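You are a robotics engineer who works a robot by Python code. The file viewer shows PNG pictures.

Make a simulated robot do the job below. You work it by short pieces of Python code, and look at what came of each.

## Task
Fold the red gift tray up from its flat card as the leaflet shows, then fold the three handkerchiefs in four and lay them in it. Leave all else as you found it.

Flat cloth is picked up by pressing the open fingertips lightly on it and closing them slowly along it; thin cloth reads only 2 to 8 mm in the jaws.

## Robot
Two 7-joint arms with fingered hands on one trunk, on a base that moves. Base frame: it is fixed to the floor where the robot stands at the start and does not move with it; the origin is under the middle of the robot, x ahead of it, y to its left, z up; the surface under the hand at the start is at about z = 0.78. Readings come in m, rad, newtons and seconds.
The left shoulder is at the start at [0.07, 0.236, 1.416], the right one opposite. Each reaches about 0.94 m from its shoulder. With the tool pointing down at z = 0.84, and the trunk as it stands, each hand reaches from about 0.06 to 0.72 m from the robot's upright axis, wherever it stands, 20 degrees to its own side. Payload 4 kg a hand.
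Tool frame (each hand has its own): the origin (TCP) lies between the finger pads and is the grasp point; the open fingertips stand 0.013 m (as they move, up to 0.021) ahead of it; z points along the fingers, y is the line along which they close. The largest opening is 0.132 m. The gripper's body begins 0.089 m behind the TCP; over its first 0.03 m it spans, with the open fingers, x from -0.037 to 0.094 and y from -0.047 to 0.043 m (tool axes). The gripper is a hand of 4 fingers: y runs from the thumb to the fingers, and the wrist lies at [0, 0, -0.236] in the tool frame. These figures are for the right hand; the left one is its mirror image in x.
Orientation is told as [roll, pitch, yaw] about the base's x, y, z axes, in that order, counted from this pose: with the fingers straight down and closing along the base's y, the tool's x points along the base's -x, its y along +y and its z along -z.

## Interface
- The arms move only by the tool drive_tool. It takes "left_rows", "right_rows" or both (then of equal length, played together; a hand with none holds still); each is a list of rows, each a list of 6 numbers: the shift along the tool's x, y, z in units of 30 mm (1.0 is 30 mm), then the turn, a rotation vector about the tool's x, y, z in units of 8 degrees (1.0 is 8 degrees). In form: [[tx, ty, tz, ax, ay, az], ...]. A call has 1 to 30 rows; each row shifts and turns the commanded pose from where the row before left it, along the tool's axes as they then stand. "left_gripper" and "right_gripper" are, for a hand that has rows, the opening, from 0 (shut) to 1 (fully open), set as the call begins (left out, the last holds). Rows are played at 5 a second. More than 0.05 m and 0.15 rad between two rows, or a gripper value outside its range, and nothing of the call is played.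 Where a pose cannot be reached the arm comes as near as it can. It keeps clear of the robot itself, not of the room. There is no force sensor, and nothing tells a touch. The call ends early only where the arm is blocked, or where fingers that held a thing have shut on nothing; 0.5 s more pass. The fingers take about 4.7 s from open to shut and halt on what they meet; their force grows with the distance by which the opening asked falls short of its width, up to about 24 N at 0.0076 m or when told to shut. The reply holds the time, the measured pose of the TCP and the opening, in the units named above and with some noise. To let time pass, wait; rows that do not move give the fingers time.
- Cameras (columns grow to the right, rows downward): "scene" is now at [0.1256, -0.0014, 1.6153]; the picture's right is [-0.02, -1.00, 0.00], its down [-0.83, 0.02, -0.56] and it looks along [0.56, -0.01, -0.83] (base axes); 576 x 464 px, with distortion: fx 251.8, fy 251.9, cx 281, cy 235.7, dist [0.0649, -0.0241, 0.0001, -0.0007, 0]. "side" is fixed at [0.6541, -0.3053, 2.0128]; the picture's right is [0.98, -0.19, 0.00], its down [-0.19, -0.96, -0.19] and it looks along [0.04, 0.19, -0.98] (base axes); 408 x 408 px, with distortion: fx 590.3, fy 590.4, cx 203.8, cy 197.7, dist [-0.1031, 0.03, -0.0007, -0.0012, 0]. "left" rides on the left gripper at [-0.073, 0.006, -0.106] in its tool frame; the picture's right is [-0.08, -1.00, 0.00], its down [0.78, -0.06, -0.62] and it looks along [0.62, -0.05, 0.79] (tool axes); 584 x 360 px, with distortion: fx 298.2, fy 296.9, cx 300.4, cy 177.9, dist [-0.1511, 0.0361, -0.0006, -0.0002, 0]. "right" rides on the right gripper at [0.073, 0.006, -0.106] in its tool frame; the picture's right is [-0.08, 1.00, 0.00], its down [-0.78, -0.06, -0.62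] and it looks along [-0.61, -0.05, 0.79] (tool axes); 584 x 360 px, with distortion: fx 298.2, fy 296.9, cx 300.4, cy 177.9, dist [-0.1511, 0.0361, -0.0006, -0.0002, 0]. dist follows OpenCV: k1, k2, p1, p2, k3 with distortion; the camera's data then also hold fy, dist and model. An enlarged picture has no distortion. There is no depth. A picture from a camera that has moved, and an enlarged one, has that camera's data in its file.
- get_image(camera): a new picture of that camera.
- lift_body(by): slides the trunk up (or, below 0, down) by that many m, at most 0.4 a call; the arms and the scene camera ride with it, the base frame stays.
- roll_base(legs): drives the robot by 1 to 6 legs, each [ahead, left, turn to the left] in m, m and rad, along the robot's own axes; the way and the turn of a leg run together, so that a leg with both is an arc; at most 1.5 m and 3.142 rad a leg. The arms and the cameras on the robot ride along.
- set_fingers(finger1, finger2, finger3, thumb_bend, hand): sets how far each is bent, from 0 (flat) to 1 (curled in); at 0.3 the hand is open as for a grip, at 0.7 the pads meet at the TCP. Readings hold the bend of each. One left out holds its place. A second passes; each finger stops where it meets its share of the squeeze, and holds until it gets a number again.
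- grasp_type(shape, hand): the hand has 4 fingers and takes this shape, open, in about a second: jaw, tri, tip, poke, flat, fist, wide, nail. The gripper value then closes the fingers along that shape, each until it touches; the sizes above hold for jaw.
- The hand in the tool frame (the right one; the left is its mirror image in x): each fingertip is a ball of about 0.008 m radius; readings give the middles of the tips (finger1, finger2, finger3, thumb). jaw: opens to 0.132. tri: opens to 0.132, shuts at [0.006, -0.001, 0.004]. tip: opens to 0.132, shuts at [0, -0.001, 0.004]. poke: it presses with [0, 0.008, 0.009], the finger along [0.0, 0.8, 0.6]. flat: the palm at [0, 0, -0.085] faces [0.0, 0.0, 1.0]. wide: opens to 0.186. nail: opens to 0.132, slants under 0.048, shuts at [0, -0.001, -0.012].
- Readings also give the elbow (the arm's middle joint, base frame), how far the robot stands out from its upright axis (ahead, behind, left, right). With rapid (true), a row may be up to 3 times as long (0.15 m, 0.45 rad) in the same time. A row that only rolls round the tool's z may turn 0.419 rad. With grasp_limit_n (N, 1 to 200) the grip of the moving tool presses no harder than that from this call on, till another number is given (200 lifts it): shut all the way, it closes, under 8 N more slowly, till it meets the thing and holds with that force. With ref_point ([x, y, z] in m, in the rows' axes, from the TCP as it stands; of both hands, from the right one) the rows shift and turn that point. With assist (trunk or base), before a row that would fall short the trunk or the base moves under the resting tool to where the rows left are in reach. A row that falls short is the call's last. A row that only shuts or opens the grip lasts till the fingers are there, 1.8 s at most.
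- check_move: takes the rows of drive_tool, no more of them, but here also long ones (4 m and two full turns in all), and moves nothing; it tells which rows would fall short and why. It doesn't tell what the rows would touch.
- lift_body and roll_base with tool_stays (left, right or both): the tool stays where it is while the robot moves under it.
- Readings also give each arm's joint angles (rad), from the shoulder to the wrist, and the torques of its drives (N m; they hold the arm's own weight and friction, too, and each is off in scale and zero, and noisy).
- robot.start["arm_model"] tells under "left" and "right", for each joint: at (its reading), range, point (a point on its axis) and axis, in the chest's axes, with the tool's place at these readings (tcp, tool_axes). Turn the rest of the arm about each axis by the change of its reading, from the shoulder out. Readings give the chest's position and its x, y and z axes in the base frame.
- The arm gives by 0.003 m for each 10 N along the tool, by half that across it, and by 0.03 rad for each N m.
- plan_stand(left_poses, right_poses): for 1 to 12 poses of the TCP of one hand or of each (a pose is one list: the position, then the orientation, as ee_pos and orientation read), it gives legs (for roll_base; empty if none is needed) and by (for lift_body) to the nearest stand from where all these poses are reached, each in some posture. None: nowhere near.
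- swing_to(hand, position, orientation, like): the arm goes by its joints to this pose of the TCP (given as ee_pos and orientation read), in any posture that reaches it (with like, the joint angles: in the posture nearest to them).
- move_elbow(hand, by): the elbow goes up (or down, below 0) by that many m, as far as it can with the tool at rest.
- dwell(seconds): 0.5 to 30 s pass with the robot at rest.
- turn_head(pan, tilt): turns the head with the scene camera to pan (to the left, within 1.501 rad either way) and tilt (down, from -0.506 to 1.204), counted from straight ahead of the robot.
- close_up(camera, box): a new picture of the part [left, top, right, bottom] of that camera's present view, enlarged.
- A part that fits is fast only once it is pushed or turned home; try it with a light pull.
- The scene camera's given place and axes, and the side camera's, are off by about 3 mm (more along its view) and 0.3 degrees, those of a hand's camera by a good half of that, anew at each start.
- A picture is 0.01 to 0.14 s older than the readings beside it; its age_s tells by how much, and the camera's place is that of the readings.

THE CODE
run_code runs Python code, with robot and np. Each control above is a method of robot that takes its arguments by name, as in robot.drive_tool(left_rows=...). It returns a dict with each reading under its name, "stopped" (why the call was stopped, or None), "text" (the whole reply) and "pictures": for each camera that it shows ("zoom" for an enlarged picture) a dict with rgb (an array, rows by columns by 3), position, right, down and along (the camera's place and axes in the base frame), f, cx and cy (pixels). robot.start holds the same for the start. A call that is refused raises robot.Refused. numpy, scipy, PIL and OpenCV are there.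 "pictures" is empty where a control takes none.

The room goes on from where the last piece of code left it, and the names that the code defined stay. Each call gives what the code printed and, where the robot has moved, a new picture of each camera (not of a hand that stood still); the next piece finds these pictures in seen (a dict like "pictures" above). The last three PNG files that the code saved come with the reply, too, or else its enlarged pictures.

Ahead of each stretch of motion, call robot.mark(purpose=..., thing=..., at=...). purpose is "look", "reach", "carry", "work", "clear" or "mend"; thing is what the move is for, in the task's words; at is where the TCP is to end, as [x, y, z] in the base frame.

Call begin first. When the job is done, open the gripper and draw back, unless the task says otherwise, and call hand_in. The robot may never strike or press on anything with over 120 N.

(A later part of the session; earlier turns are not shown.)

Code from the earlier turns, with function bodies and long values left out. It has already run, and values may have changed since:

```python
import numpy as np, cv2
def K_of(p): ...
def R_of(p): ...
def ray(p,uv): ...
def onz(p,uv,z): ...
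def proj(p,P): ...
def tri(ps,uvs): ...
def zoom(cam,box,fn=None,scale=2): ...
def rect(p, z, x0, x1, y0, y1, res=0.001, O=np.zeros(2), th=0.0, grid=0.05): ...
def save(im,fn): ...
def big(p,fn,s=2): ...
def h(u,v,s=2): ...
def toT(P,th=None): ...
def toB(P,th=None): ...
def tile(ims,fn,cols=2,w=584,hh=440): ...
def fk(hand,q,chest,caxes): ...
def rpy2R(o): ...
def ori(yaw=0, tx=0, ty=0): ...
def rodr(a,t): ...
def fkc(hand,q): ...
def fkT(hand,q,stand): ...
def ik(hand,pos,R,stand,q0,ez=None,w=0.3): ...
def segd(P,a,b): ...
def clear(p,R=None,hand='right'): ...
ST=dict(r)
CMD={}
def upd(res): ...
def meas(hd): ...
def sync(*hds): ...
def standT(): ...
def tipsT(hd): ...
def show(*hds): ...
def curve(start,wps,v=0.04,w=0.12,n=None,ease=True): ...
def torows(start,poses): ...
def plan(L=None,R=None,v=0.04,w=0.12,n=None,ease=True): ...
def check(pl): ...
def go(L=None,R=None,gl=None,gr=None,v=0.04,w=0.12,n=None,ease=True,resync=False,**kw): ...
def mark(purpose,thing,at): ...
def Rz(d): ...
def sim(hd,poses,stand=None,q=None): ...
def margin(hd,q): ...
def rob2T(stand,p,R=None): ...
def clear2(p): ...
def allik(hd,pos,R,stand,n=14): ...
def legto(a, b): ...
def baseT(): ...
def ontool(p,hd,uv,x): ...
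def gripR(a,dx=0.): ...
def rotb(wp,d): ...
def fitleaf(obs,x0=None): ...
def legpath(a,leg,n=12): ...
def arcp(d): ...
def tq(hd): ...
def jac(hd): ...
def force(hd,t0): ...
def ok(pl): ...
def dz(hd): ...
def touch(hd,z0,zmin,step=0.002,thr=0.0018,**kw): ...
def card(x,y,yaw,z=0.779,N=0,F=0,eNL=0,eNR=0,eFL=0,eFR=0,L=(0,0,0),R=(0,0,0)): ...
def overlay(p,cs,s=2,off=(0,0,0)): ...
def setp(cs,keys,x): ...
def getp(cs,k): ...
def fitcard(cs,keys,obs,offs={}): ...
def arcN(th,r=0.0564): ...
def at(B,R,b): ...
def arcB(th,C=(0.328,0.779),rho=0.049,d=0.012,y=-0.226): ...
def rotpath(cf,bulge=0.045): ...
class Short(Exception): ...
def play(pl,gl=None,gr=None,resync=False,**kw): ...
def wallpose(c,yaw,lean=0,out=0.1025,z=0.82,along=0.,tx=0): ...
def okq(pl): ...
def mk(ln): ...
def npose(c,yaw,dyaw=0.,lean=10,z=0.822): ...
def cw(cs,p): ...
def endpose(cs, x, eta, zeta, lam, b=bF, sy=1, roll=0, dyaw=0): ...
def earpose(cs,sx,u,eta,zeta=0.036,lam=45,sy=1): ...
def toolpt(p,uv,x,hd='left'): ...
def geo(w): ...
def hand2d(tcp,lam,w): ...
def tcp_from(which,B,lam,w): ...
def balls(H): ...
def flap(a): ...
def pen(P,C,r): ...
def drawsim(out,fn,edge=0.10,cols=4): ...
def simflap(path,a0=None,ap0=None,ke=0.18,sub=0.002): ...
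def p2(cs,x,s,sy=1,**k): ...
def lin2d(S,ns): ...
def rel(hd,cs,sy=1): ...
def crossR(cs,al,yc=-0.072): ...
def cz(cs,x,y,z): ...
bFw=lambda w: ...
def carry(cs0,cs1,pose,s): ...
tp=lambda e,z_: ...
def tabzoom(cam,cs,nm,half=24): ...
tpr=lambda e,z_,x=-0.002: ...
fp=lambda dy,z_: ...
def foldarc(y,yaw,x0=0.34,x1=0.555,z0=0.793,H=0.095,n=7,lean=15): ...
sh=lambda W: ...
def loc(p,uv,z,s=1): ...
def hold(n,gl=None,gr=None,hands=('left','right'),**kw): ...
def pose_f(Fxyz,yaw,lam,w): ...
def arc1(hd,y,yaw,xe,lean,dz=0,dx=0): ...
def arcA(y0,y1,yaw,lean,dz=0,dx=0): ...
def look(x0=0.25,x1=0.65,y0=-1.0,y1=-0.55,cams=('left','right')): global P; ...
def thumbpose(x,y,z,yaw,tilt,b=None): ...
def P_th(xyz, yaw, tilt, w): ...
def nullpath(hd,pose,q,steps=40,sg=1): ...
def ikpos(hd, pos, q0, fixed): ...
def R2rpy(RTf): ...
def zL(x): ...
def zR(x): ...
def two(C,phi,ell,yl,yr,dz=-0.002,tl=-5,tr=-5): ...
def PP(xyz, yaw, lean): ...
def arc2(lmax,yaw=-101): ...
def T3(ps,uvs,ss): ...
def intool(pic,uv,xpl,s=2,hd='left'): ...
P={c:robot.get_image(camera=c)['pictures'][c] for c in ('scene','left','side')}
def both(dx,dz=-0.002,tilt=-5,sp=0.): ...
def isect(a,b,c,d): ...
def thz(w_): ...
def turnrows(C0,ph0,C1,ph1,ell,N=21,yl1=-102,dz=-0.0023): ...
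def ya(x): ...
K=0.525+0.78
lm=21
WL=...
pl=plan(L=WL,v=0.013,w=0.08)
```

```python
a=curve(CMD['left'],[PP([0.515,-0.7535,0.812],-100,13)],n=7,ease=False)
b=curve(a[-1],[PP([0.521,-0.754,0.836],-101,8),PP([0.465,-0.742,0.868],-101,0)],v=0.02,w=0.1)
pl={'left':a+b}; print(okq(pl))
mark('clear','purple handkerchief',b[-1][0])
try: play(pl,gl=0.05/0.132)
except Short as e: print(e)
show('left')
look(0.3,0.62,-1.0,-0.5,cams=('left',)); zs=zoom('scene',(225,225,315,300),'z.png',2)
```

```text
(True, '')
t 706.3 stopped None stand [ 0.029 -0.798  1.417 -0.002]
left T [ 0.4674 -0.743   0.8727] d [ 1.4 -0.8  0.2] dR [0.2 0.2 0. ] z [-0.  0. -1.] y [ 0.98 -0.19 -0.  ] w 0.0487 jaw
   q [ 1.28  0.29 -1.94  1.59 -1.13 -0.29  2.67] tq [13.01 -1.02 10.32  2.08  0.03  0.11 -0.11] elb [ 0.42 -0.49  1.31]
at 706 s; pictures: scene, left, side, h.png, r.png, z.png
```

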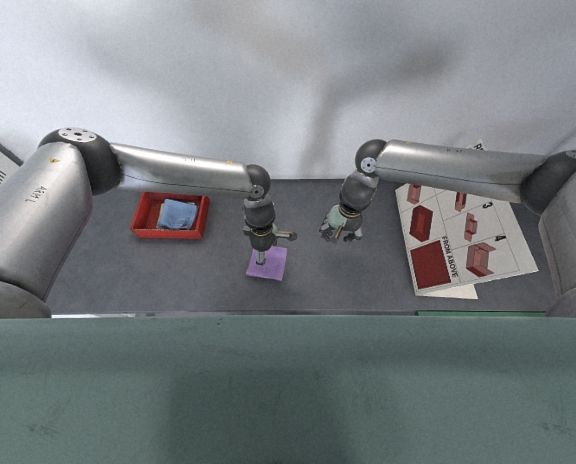

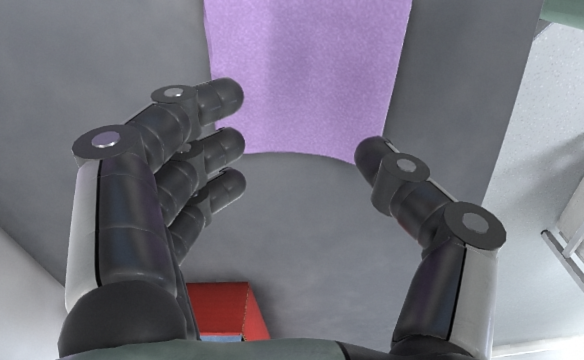

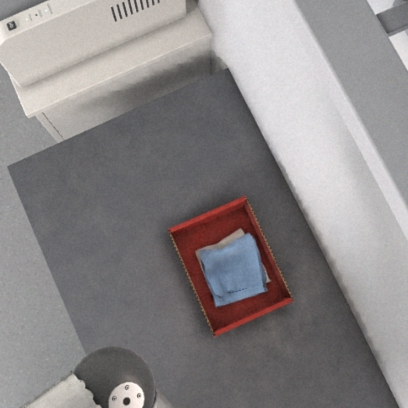

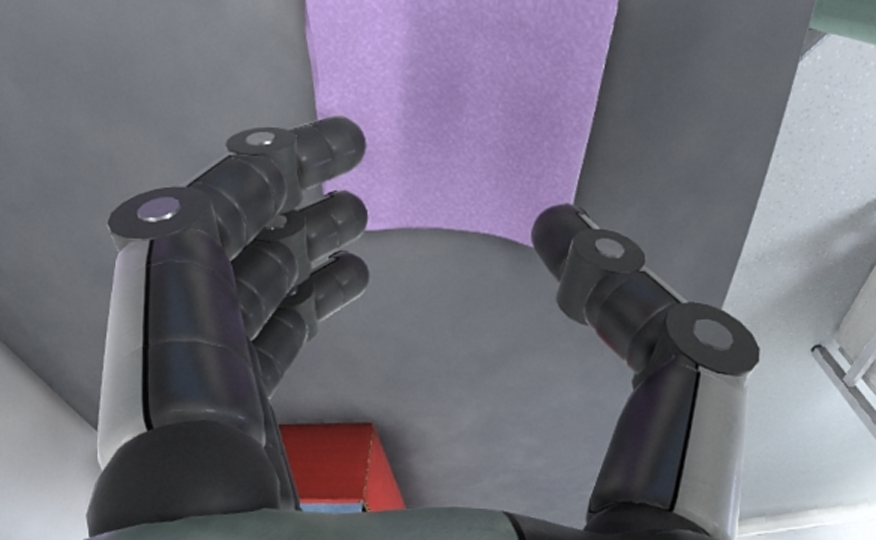

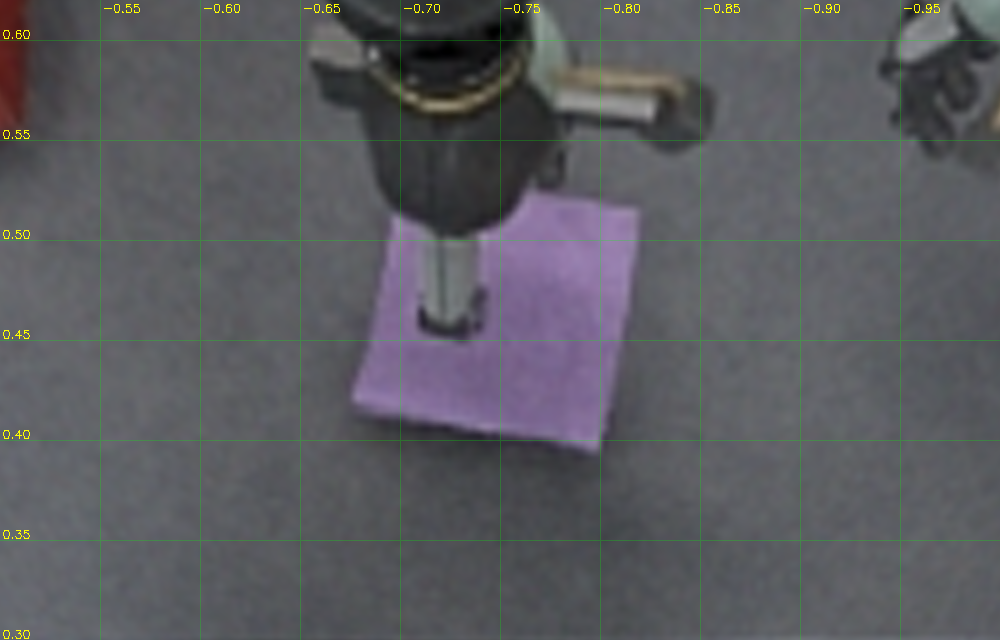

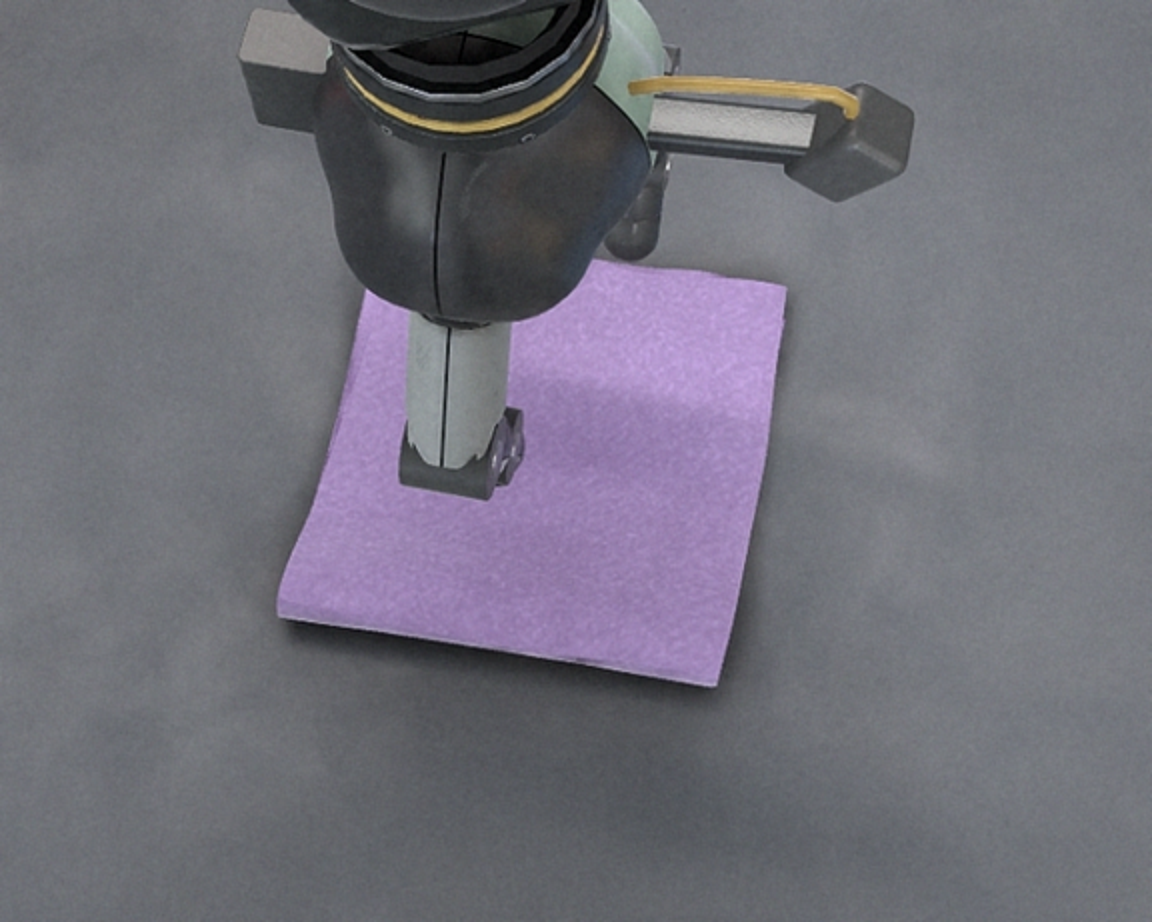

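```python
pts=[loc(P['left'],uv,0.791,1.5) for uv in ((617,5),(596,110),(574,200))]; print(np.round(pts,4))
for nm,uv in (('nL',(279,616)),('nR',(716,686))): print(nm,np.round(loc(zs,uv,0.787,2),4))
ym=-0.7365; xm=np.interp(ym,[p_[1] for p_ in pts],[p_[0] for p_ in pts]); print(xm)
F0_=np.array([xm+0.0266,ym-0.0047]); F1_=np.array([0.3095,-0.7215])
pl=plan(L=[pose_f([*F0_,0.825],-101,-5,0.04),pose_f([*F0_,0.795],-101,-5,0.04)],v=0.016)
B=pose_f([*F0_,zL(F0_[0])-0.002],-101,-5,0.04); pl['left']+=[B,B]
N=14
for i in range(1,N+1):
    u=min(1,i/(N-1)); u=u*u*(3-2*u)*0.5+u*0.5
    F=F0_+(F1_-F0_)*u
    tl=np.interp(F[0],[0.3095,0.315,0.328,0.345],[23,18,6,-5]) if i<N else 24
    pl['left'].append(pose_f([*F,zL(F[0])-0.0018],-101-u,tl,0.04))
print(len(pl['left']),okq(pl))
mark('reach','folded purple handkerchief',pl['left'][-1][0])
try: play(pl,gl=0.04/0.132,grasp_limit_n=200)
except Short as e: print(e)
show('left'); print(np.round(tipsT('left'),4))
p1=robot.get_image(camera='left')['pictures']['left']; big(p1,'l.png',2); zs=zoom('scene',(215,245,305,320),'z.png',2)
```

```text
[[ 0.3976 -0.7896  0.791 ]
 [ 0.404  -0.7475  0.791 ]
 [ 0.4119 -0.7033  0.791 ]]
nL [ 0.4101 -0.6798  0.787 ]
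nR [ 0.39   -0.7997  0.787 ]
0.40597136463929506
24 (True, '')
t 711.6 stopped None stand [ 0.028 -0.798  1.418 -0.002]
left T [ 0.2847 -0.7171  0.7819] d [ 1.8 -1.3  3.1] dR [ 0.1 -0.4 -0. ] z [ 0.4  -0.08 -0.91] y [ 0.89 -0.19  0.41] w 0.04 jaw
   q [ 0.98  0.33 -2.44  1.94 -0.22 -1.24  2.42] tq [ 5.53  0.53  2.9   6.09 -0.08  0.56  0.02] elb [ 0.36 -0.47  1.21]
[[ 0.3078 -0.7457  0.7884]
 [ 0.3116 -0.723   0.7889]
 [ 0.3177 -0.7003  0.7889]
 [ 0.2596 -0.7113  0.7665]]
at 712 s; pictures: scene, left, side, l.png, z.png
```

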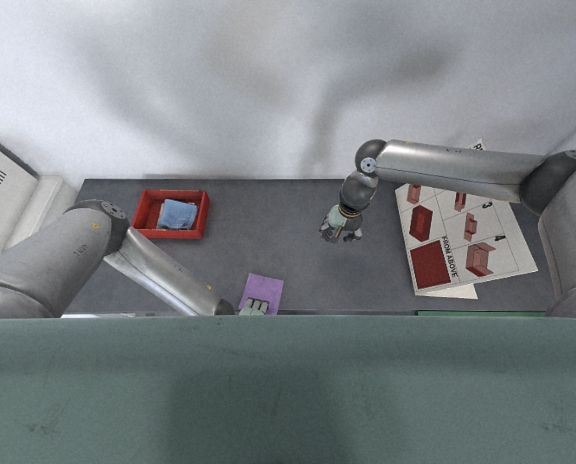

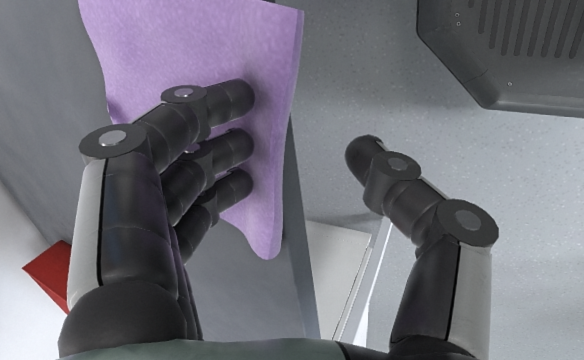

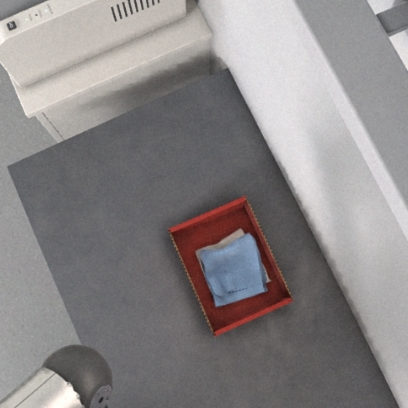

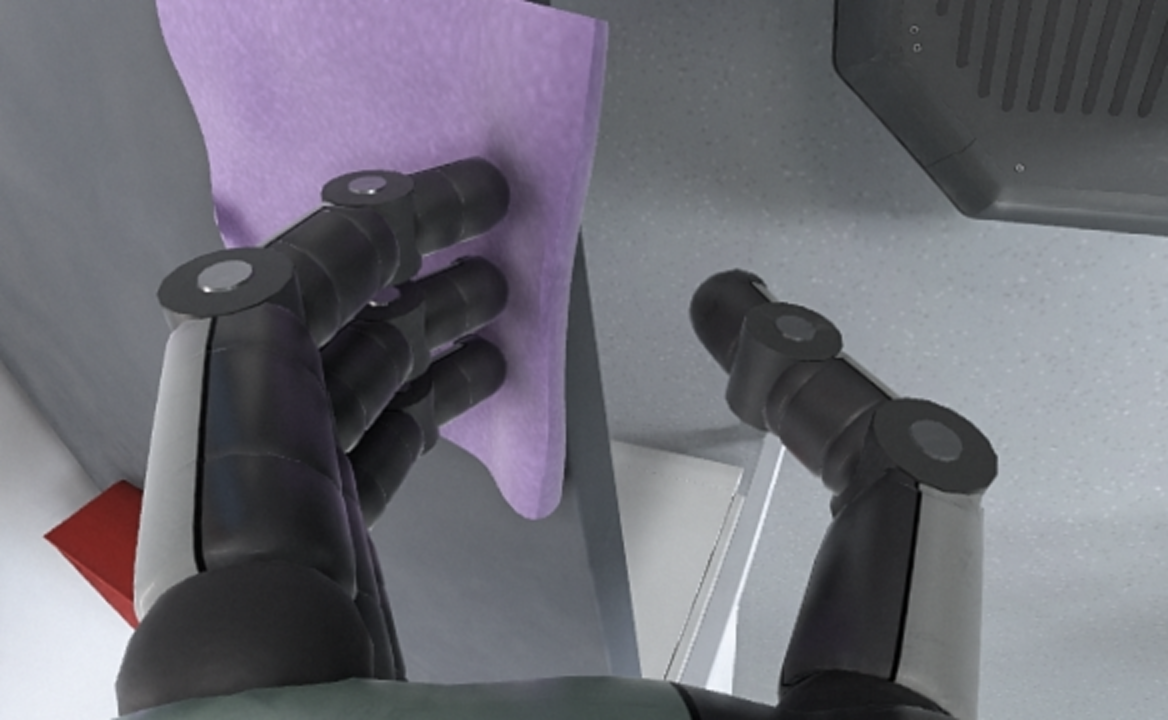

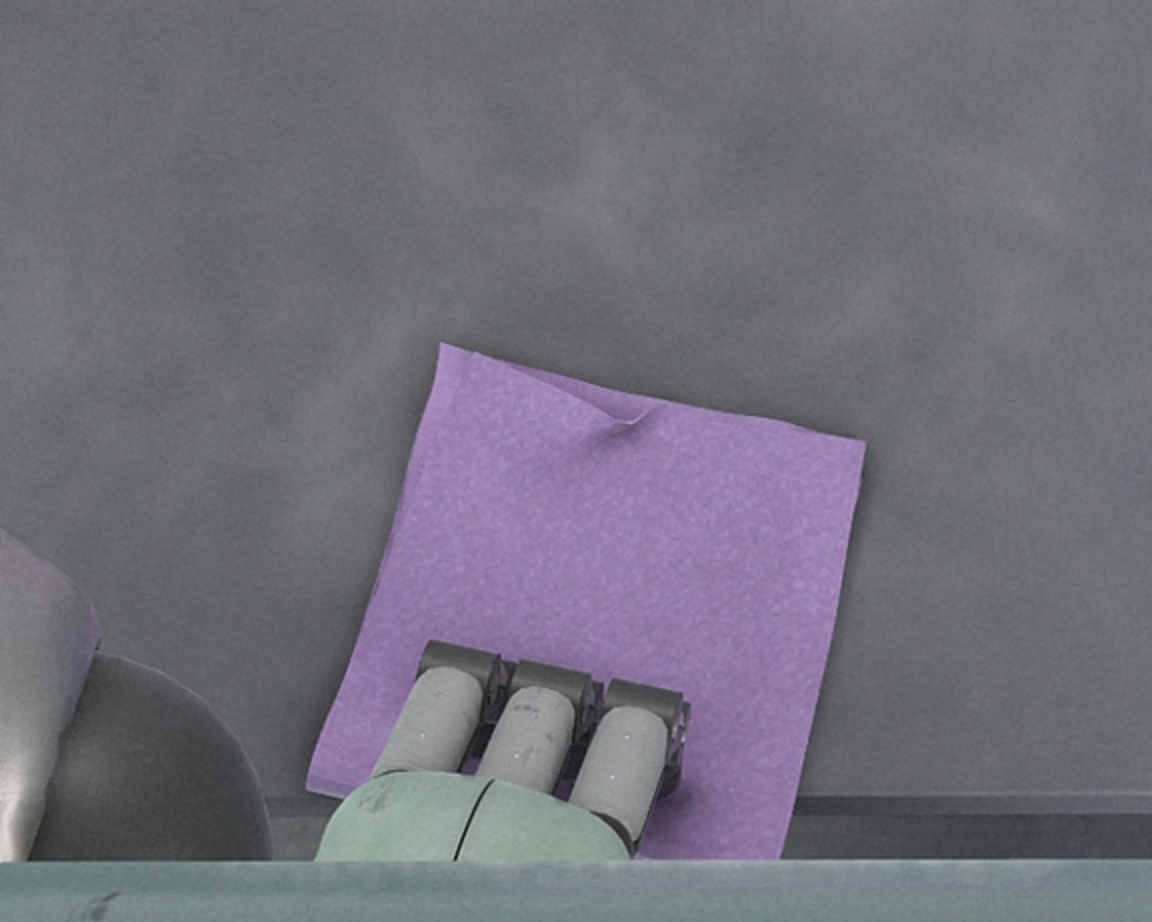

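```python
import inspect, linecache
show()
```

```text
t 711.6 stopped None stand [ 0.028 -0.798  1.418 -0.002]
left T [ 0.2847 -0.7171  0.7819] d [ 1.8 -1.3  3.1] dR [ 0.1 -0.4 -0. ] z [ 0.4  -0.08 -0.91] y [ 0.89 -0.19  0.41] w 0.04 jaw
   q [ 0.98  0.33 -2.44  1.94 -0.22 -1.24  2.42] tq [ 5.53  0.53  2.9   6.09 -0.08  0.56  0.02] elb [ 0.36 -0.47  1.21]
right T [ 0.5018 -0.9802  0.8987] d [ 1.8 -0.2 -1.3] dR [-0.1  0.2  0.1] z [-0. -0. -1.] y [ 0.42  0.91 -0.  ] w 0.0351 jaw
   q [ 1.2   0.63 -1.7   1.64 -1.25 -0.32  1.41] tq [18.31  1.84  7.76  2.14  0.04 -0.06  0.04] elb [ 0.37 -1.21  1.31]
at 712 s; pictures: none, as the robot has not moved
```

```python
look(0.22,0.5,-0.87,-0.6,cams=('left','right'))
z=zoom('left',(200,100,440,300),'z.png',1)
print(tipsT('left'))
```

```text
[[ 0.3078 -0.7457  0.7884]
 [ 0.3116 -0.723   0.7889]
 [ 0.3177 -0.7003  0.7889]
 [ 0.2596 -0.7113  0.7665]]
at 712 s; pictures: h.png, r.png, z.png
```

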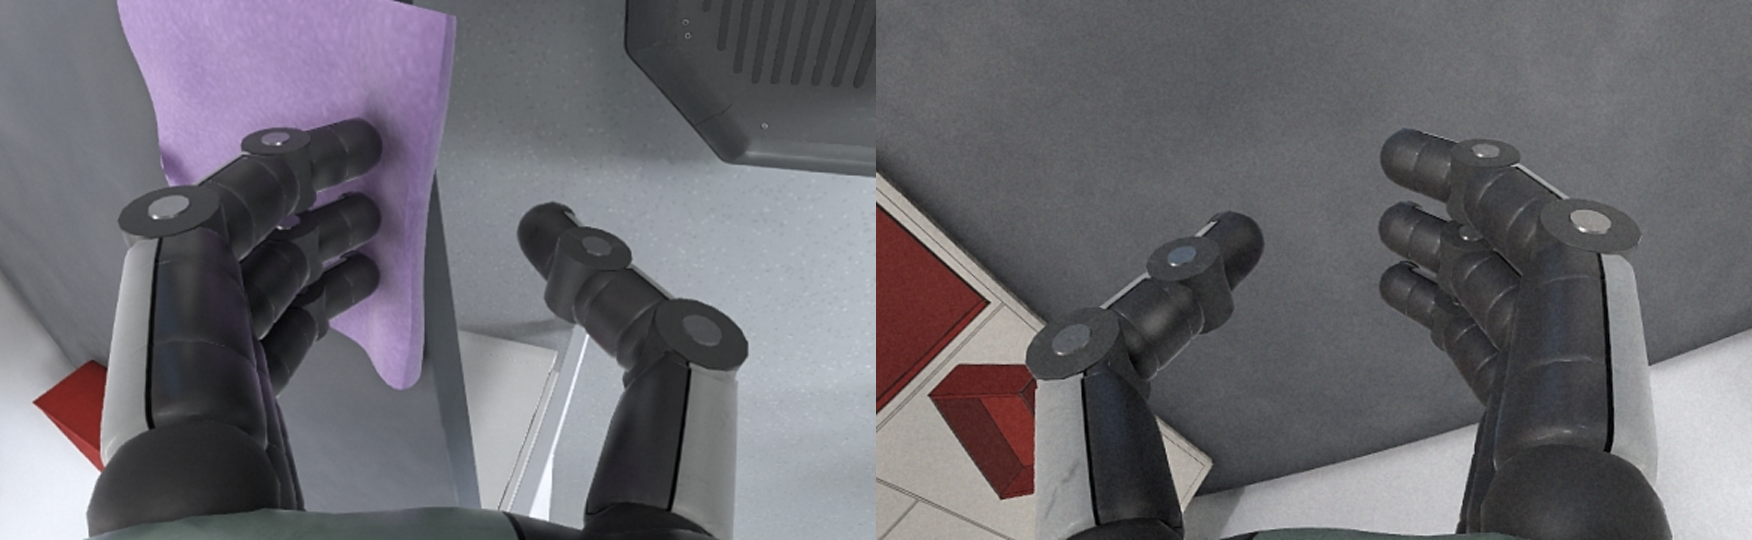

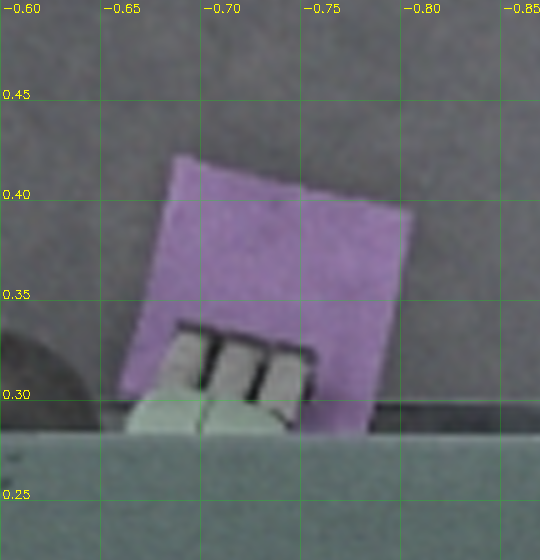

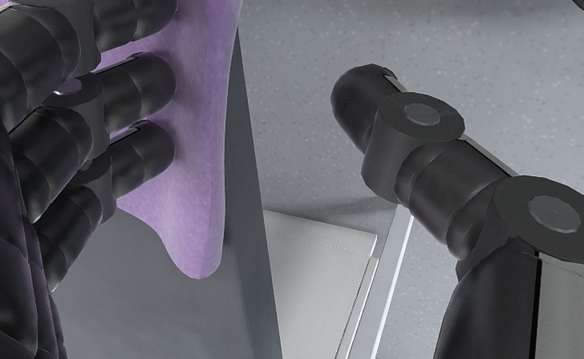

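```python
keys=sorted([k for k in linecache.cache if k.startswith('code') and k[4:].isdigit()],key=lambda k:int(k[4:]))
p=P['left']
for z in (0.780,0.786,0.79):
    print(z,[np.round(loc(p,uv,z,1.5),4) for uv in ((455,18),(437,170),(425,250),(420,370))])
print('edge',[np.round(loc(p,uv,0.778,1.5),4) for uv in ((428,250),(440,380),(450,500))])
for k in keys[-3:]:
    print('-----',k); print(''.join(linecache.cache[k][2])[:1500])
big(p,'l.png',3)
```

```text
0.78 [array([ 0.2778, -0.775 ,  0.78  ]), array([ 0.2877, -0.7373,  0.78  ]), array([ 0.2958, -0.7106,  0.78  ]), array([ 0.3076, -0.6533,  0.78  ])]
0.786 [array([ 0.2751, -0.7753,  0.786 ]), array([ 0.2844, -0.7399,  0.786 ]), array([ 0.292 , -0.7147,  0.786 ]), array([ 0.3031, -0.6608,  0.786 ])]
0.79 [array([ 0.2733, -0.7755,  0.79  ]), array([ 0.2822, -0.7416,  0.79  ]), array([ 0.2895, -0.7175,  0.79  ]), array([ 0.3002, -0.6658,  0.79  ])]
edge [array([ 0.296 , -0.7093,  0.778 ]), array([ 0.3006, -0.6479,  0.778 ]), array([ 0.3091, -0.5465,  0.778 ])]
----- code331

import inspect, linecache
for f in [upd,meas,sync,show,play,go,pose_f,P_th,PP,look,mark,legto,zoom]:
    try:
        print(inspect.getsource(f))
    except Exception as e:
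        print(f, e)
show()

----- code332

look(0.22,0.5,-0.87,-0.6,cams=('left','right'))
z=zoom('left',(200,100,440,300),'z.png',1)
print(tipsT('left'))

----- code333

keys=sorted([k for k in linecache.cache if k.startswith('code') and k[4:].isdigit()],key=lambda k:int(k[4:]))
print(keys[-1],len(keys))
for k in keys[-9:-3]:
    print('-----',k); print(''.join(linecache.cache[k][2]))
at 712 s; pictures: l.png
```

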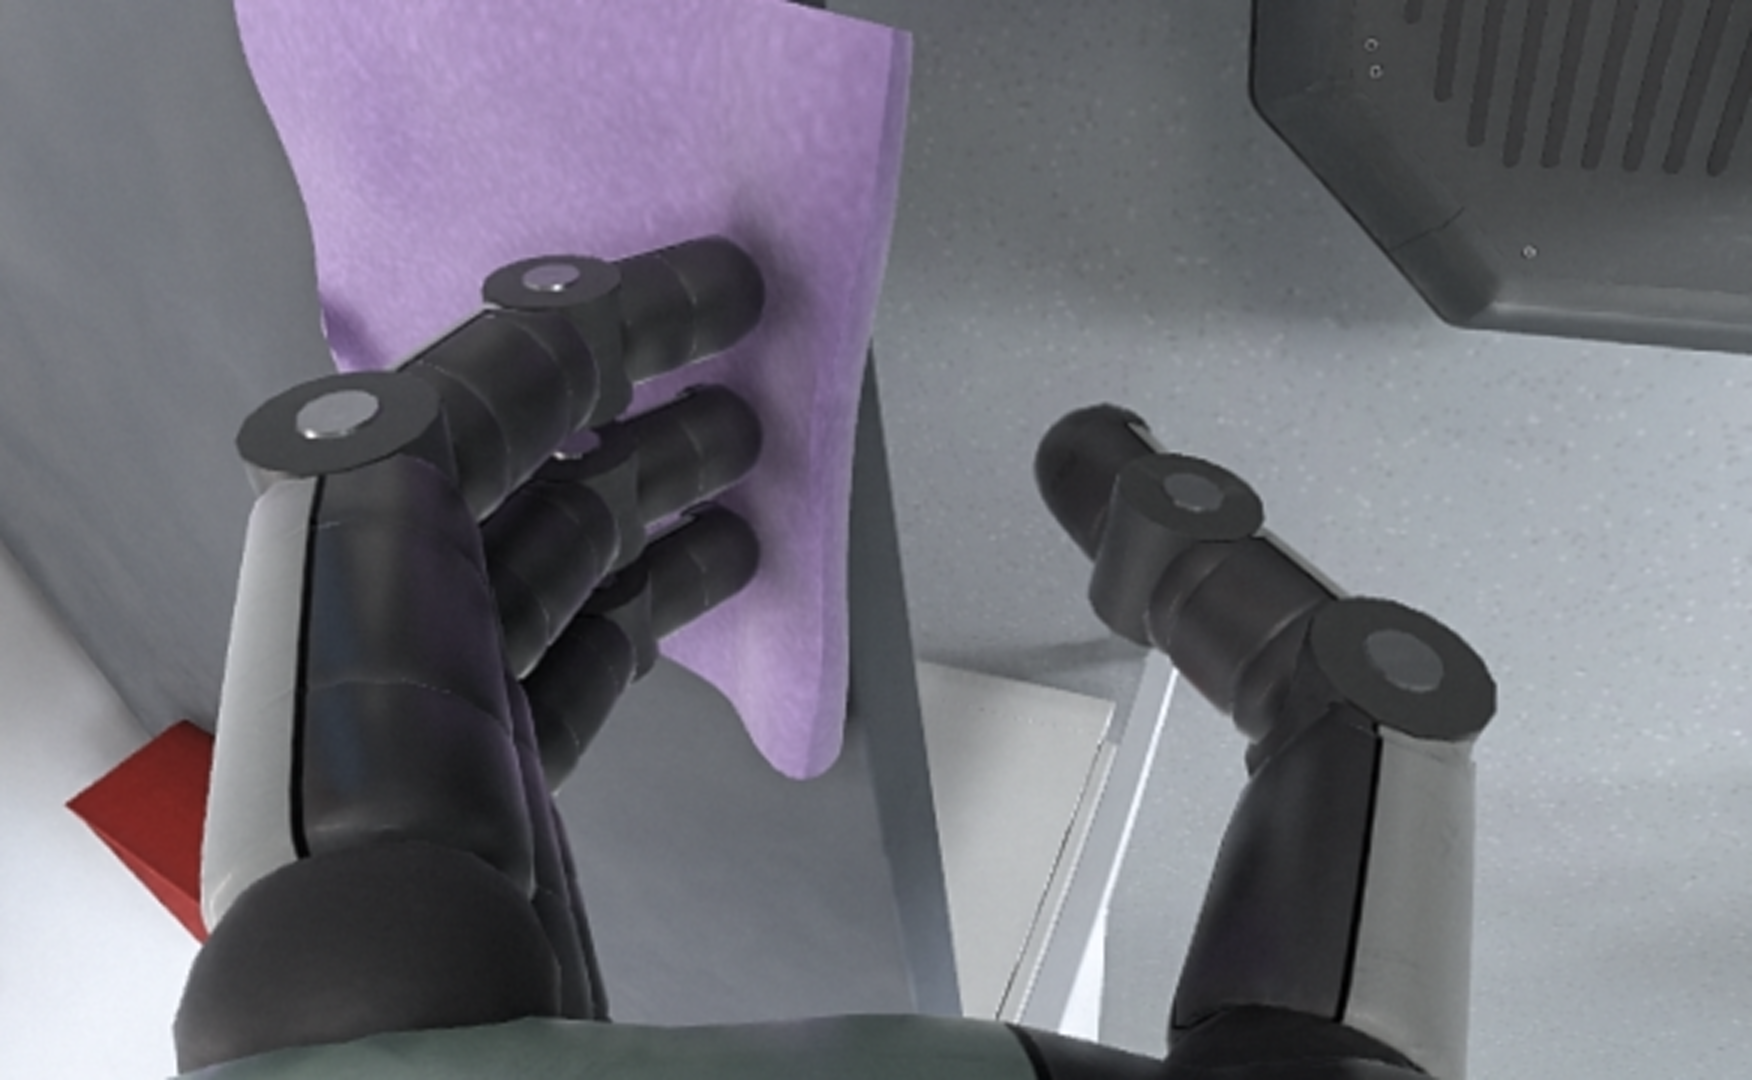

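```python
Fa=np.array([0.3095,-0.7215]); dd=np.array([np.cos(np.radians(-11)),np.sin(np.radians(-11))]); Fb=Fa+0.0145*dd
def pf(F,z,t=24): return pose_f([F[0],F[1],z],-102,t,0.04)
rows=[pf(Fa,0.793),pf(Fa+0.002*dd,0.803),pf(Fa+0.011*dd,0.806),pf(Fb,0.800),pf(Fb,0.790),pf(Fb,zL(Fb[0])-0.0018),pf(Fb,zL(Fb[0])-0.0018)]
for u in (0.2,0.5,0.8,1,1):
    F=Fb+(Fa-Fb)*u; rows.append(pf(F,zL(F[0])-0.0018))
print(zL(Fb[0]),okq({'left':rows}))
mark('reach','folded purple handkerchief',rows[-1][0])
try: play({'left':rows})
except Short as e: print(e)
show('left'); print(np.round(tipsT('left'),4))
p1=robot.get_image(camera='left')['pictures']['left']; big(p1,'l.png',2); zs=zoom('scene',(215,245,305,320),'z.png',2)
```

```text
0.7874154035211599 (True, '')
t 714.5 stopped None stand [ 0.028 -0.798  1.418 -0.002]
left T [ 0.2851 -0.7173  0.7817] d [ 2.1 -1.5  2.9] dR [ 0.  -0.5  0.1] z [ 0.41 -0.08 -0.91] y [ 0.89 -0.19  0.42] w 0.0403 jaw
   q [ 0.98  0.34 -2.44  1.94 -0.19 -1.24  2.38] tq [ 5.03  0.17  2.17  6.76 -0.19  0.75 -0.14] elb [ 0.36 -0.47  1.21]
[[ 0.3084 -0.7449  0.7893]
 [ 0.3127 -0.723   0.7891]
 [ 0.3178 -0.7006  0.7886]
 [ 0.26   -0.7116  0.7662]]
at 714 s; pictures: scene, side, l.png, z.png
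```

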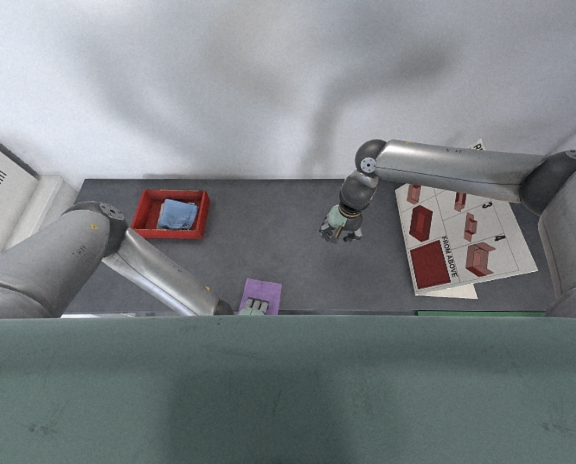

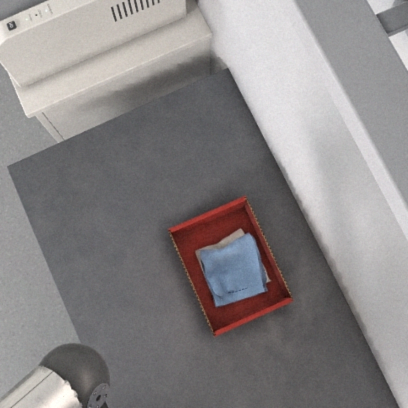

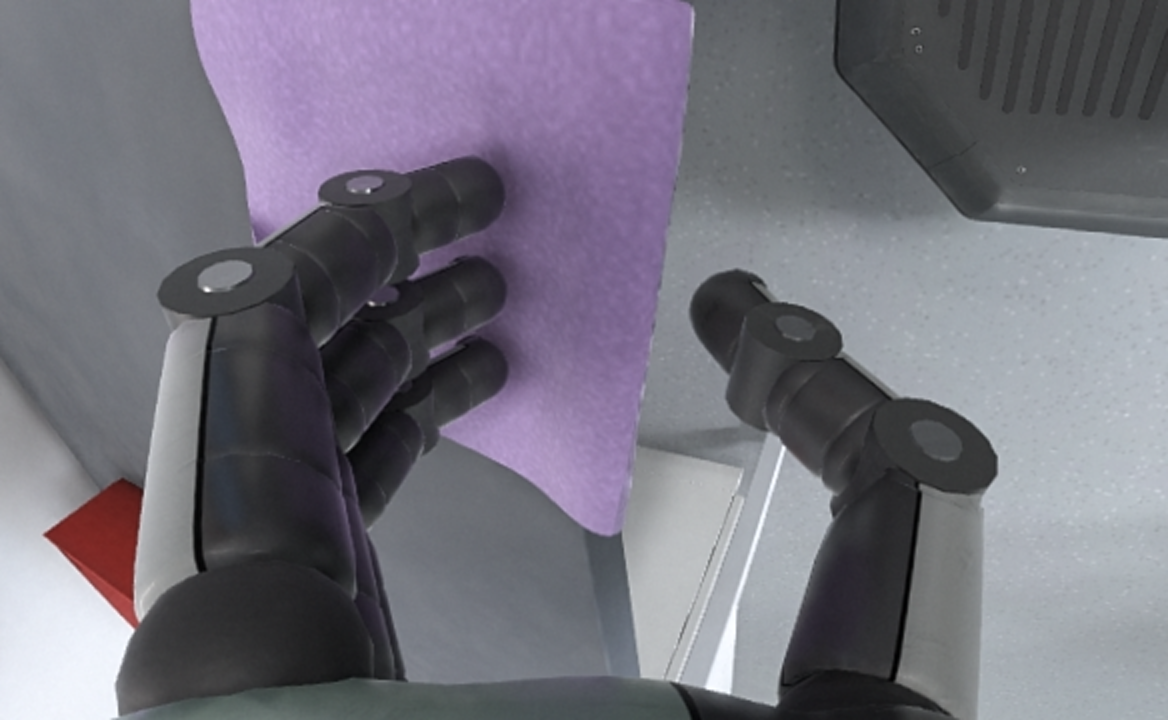

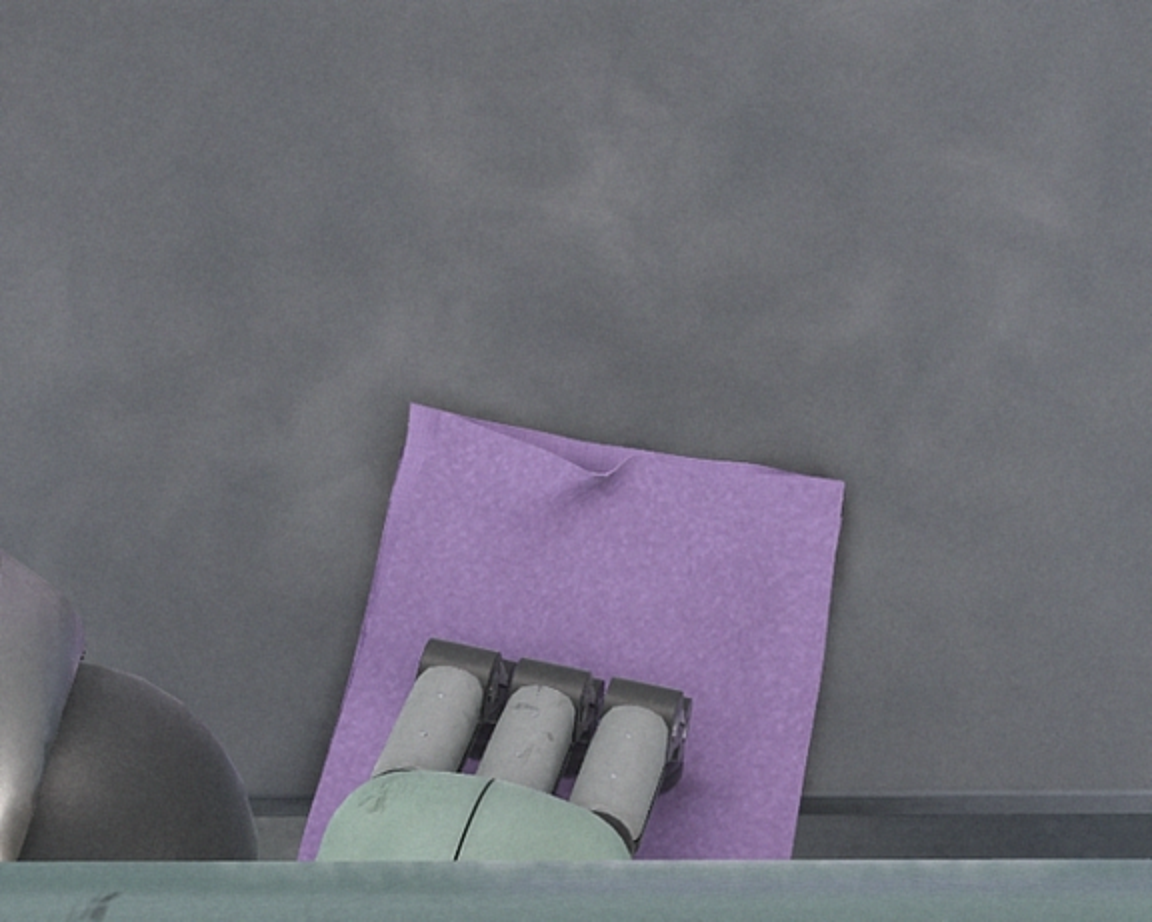

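```python
yF=-0.7215
rows=[pose_f([0.3085-0.003*u,yF+0.001*u,0.7872+0.0038*u],-102,24,0.04*(1-u)) for u in np.linspace(0,1,8)[1:]]
rows+=[rows[-1]]*2
print(okq({'left':rows}))
try: play({'left':rows},gl=0,grasp_limit_n=14)
except Short as e: print(e)
show('left'); print(np.round(tipsT('left'),4),ST['left_bend'])
p1=robot.get_image(camera='left')['pictures']['left']; big(p1,'l.png',2); zs=zoom('scene',(215,245,305,320),'z.png',2)
```

```text
(True, '')
t 716.8 stopped None stand [ 0.028 -0.797  1.418 -0.002]
left T [ 0.2981 -0.7191  0.7941] d [ 1.3 -0.5  1.6] dR [ 0.1 -0.1  0.1] z [ 0.4  -0.08 -0.91] y [ 0.89 -0.19  0.41] w 0.0 jaw
   q [ 0.98  0.39 -2.35  1.96 -0.29 -1.23  2.38] tq [ 6.71  0.39  4.42  6.84 -0.02  0.31 -0.13] elb [ 0.36 -0.45  1.22]
[[ 0.301  -0.7435  0.7905]
 [ 0.3111 -0.7225  0.7928]
 [ 0.3085 -0.698   0.79  ]
 [ 0.2922 -0.7181  0.7854]] [0.7, 0.67, 0.71, 0.7]
at 717 s; pictures: scene, left, side, l.png, z.png
```

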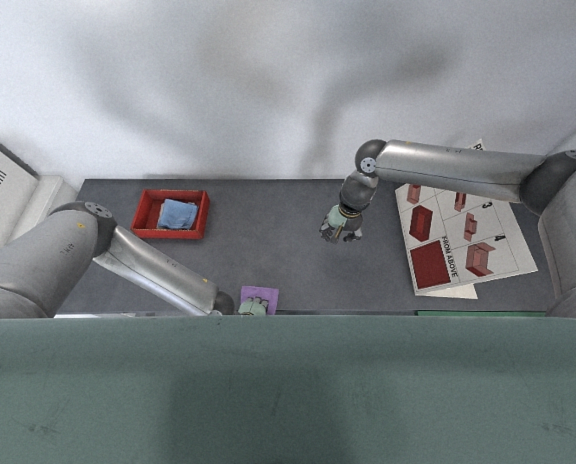

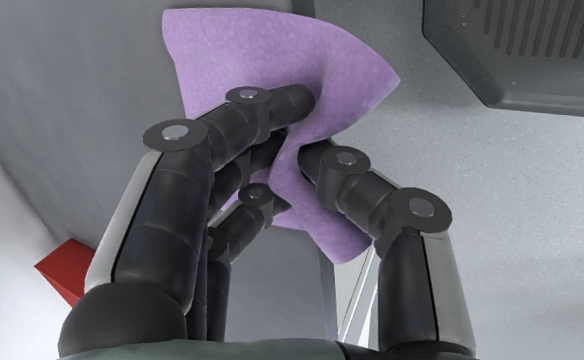

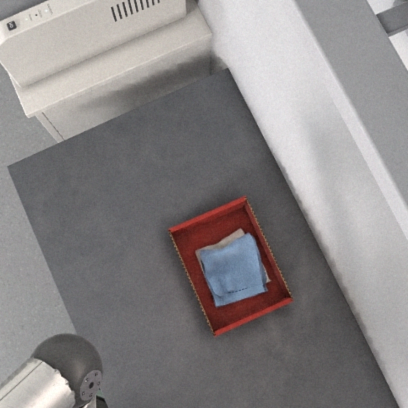

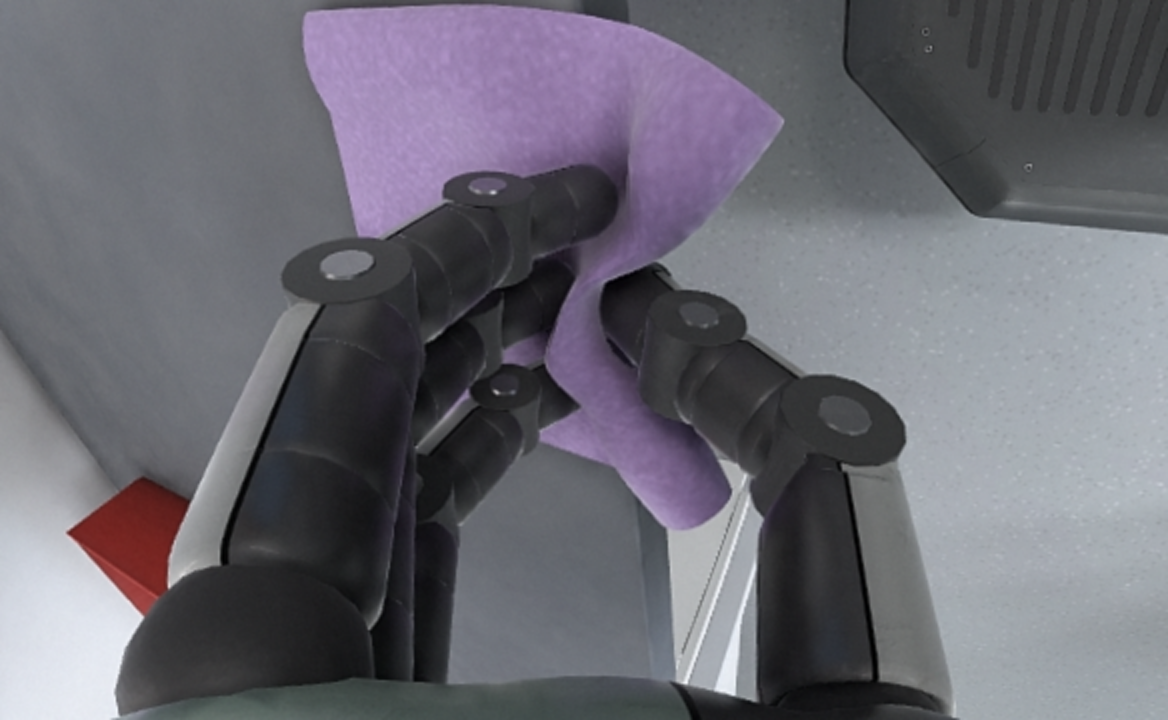

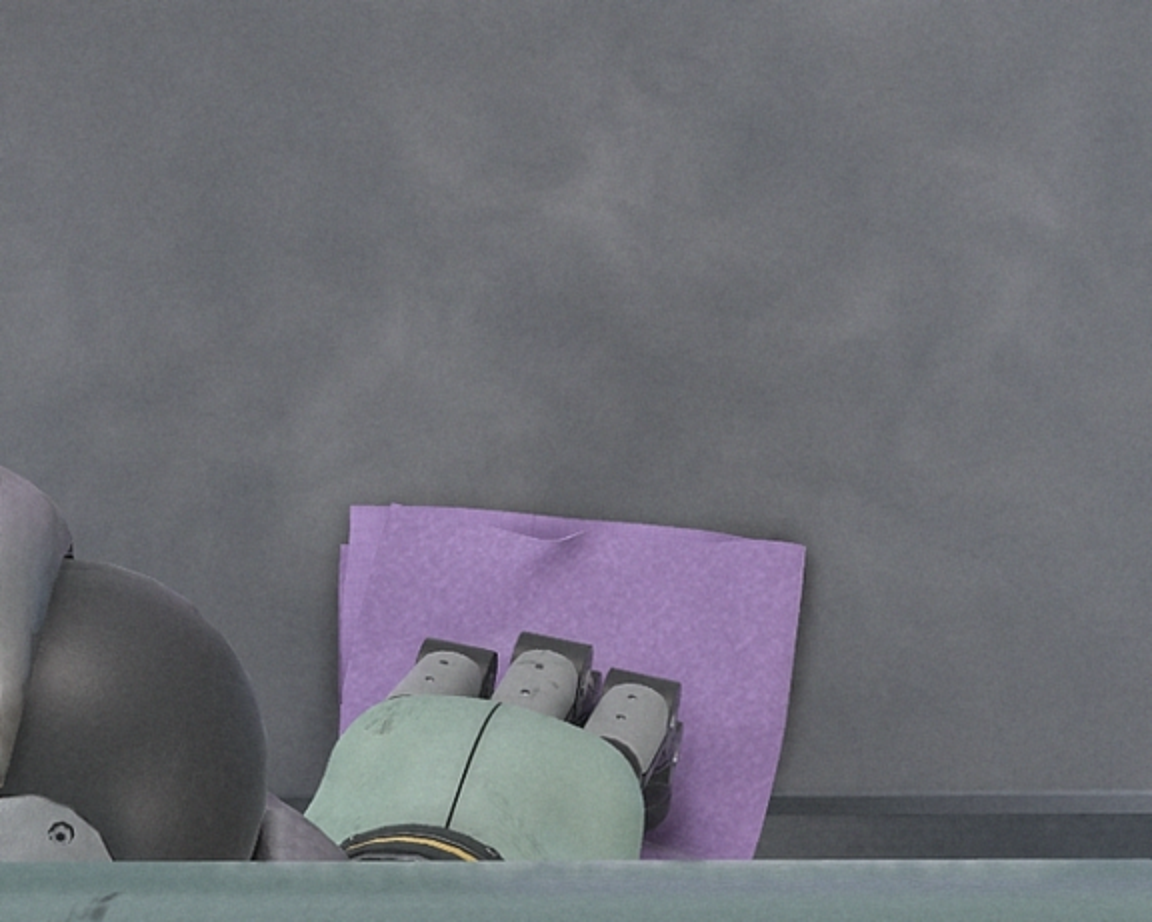

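```python
mark('carry','folded purple handkerchief',(0.43,-0.65,0.965))
try: go(L=[PP([0.303,-0.7205,0.807],-102,-22)],n=3,ease=False)
except Short as e: print(e)
upd(robot.set_fingers(finger1=0.66,finger3=0.66,hand='left')); print(ST['left_bend'])
WL=[PP([0.325,-0.725,0.855],-104,-14),PP([0.37,-0.715,0.925],-112,-6),PP([0.43,-0.65,0.965],-132,-6)]
pl=plan(L=WL,v=0.025,w=0.12); print(len(pl['left']),okq(pl))
try: play(pl)
except Short as e: print(e)
show('left'); print(ST['left_bend'])
p1=robot.get_image(camera='left')['pictures']['left']; big(p1,'l.png',2); zs=zoom('scene',(150,200,290,320),'z.png',2)
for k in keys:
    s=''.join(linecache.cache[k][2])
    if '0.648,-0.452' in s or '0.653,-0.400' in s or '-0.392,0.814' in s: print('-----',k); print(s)
```

```text
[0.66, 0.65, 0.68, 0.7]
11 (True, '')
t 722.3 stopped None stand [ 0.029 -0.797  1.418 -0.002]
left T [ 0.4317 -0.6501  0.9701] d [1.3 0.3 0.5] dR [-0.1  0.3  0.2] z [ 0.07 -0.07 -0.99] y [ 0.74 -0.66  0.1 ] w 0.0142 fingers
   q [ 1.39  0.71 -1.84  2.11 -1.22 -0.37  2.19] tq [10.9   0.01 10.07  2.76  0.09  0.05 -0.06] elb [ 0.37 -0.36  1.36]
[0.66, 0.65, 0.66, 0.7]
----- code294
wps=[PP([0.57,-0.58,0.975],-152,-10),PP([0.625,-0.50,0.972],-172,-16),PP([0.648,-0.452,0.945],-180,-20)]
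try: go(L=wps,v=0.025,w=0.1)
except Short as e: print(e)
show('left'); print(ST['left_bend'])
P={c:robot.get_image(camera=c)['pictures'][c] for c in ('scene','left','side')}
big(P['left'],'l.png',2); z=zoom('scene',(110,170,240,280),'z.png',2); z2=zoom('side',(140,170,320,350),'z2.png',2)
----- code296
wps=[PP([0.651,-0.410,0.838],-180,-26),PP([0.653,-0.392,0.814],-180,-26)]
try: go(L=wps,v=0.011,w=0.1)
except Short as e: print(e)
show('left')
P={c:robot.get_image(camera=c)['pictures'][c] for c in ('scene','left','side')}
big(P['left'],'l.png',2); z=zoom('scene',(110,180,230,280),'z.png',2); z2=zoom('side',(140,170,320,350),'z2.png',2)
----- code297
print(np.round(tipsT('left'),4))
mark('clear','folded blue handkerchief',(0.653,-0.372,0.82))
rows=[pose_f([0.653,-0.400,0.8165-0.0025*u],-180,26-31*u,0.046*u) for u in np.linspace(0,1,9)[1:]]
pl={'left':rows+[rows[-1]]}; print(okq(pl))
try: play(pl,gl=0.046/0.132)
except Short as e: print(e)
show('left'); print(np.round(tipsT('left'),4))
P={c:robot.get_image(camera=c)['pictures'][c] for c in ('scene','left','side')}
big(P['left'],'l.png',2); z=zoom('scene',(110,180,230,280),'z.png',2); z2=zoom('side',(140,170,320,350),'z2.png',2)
at 723 s; pictures: scene, left, side, l.png, z.png
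```

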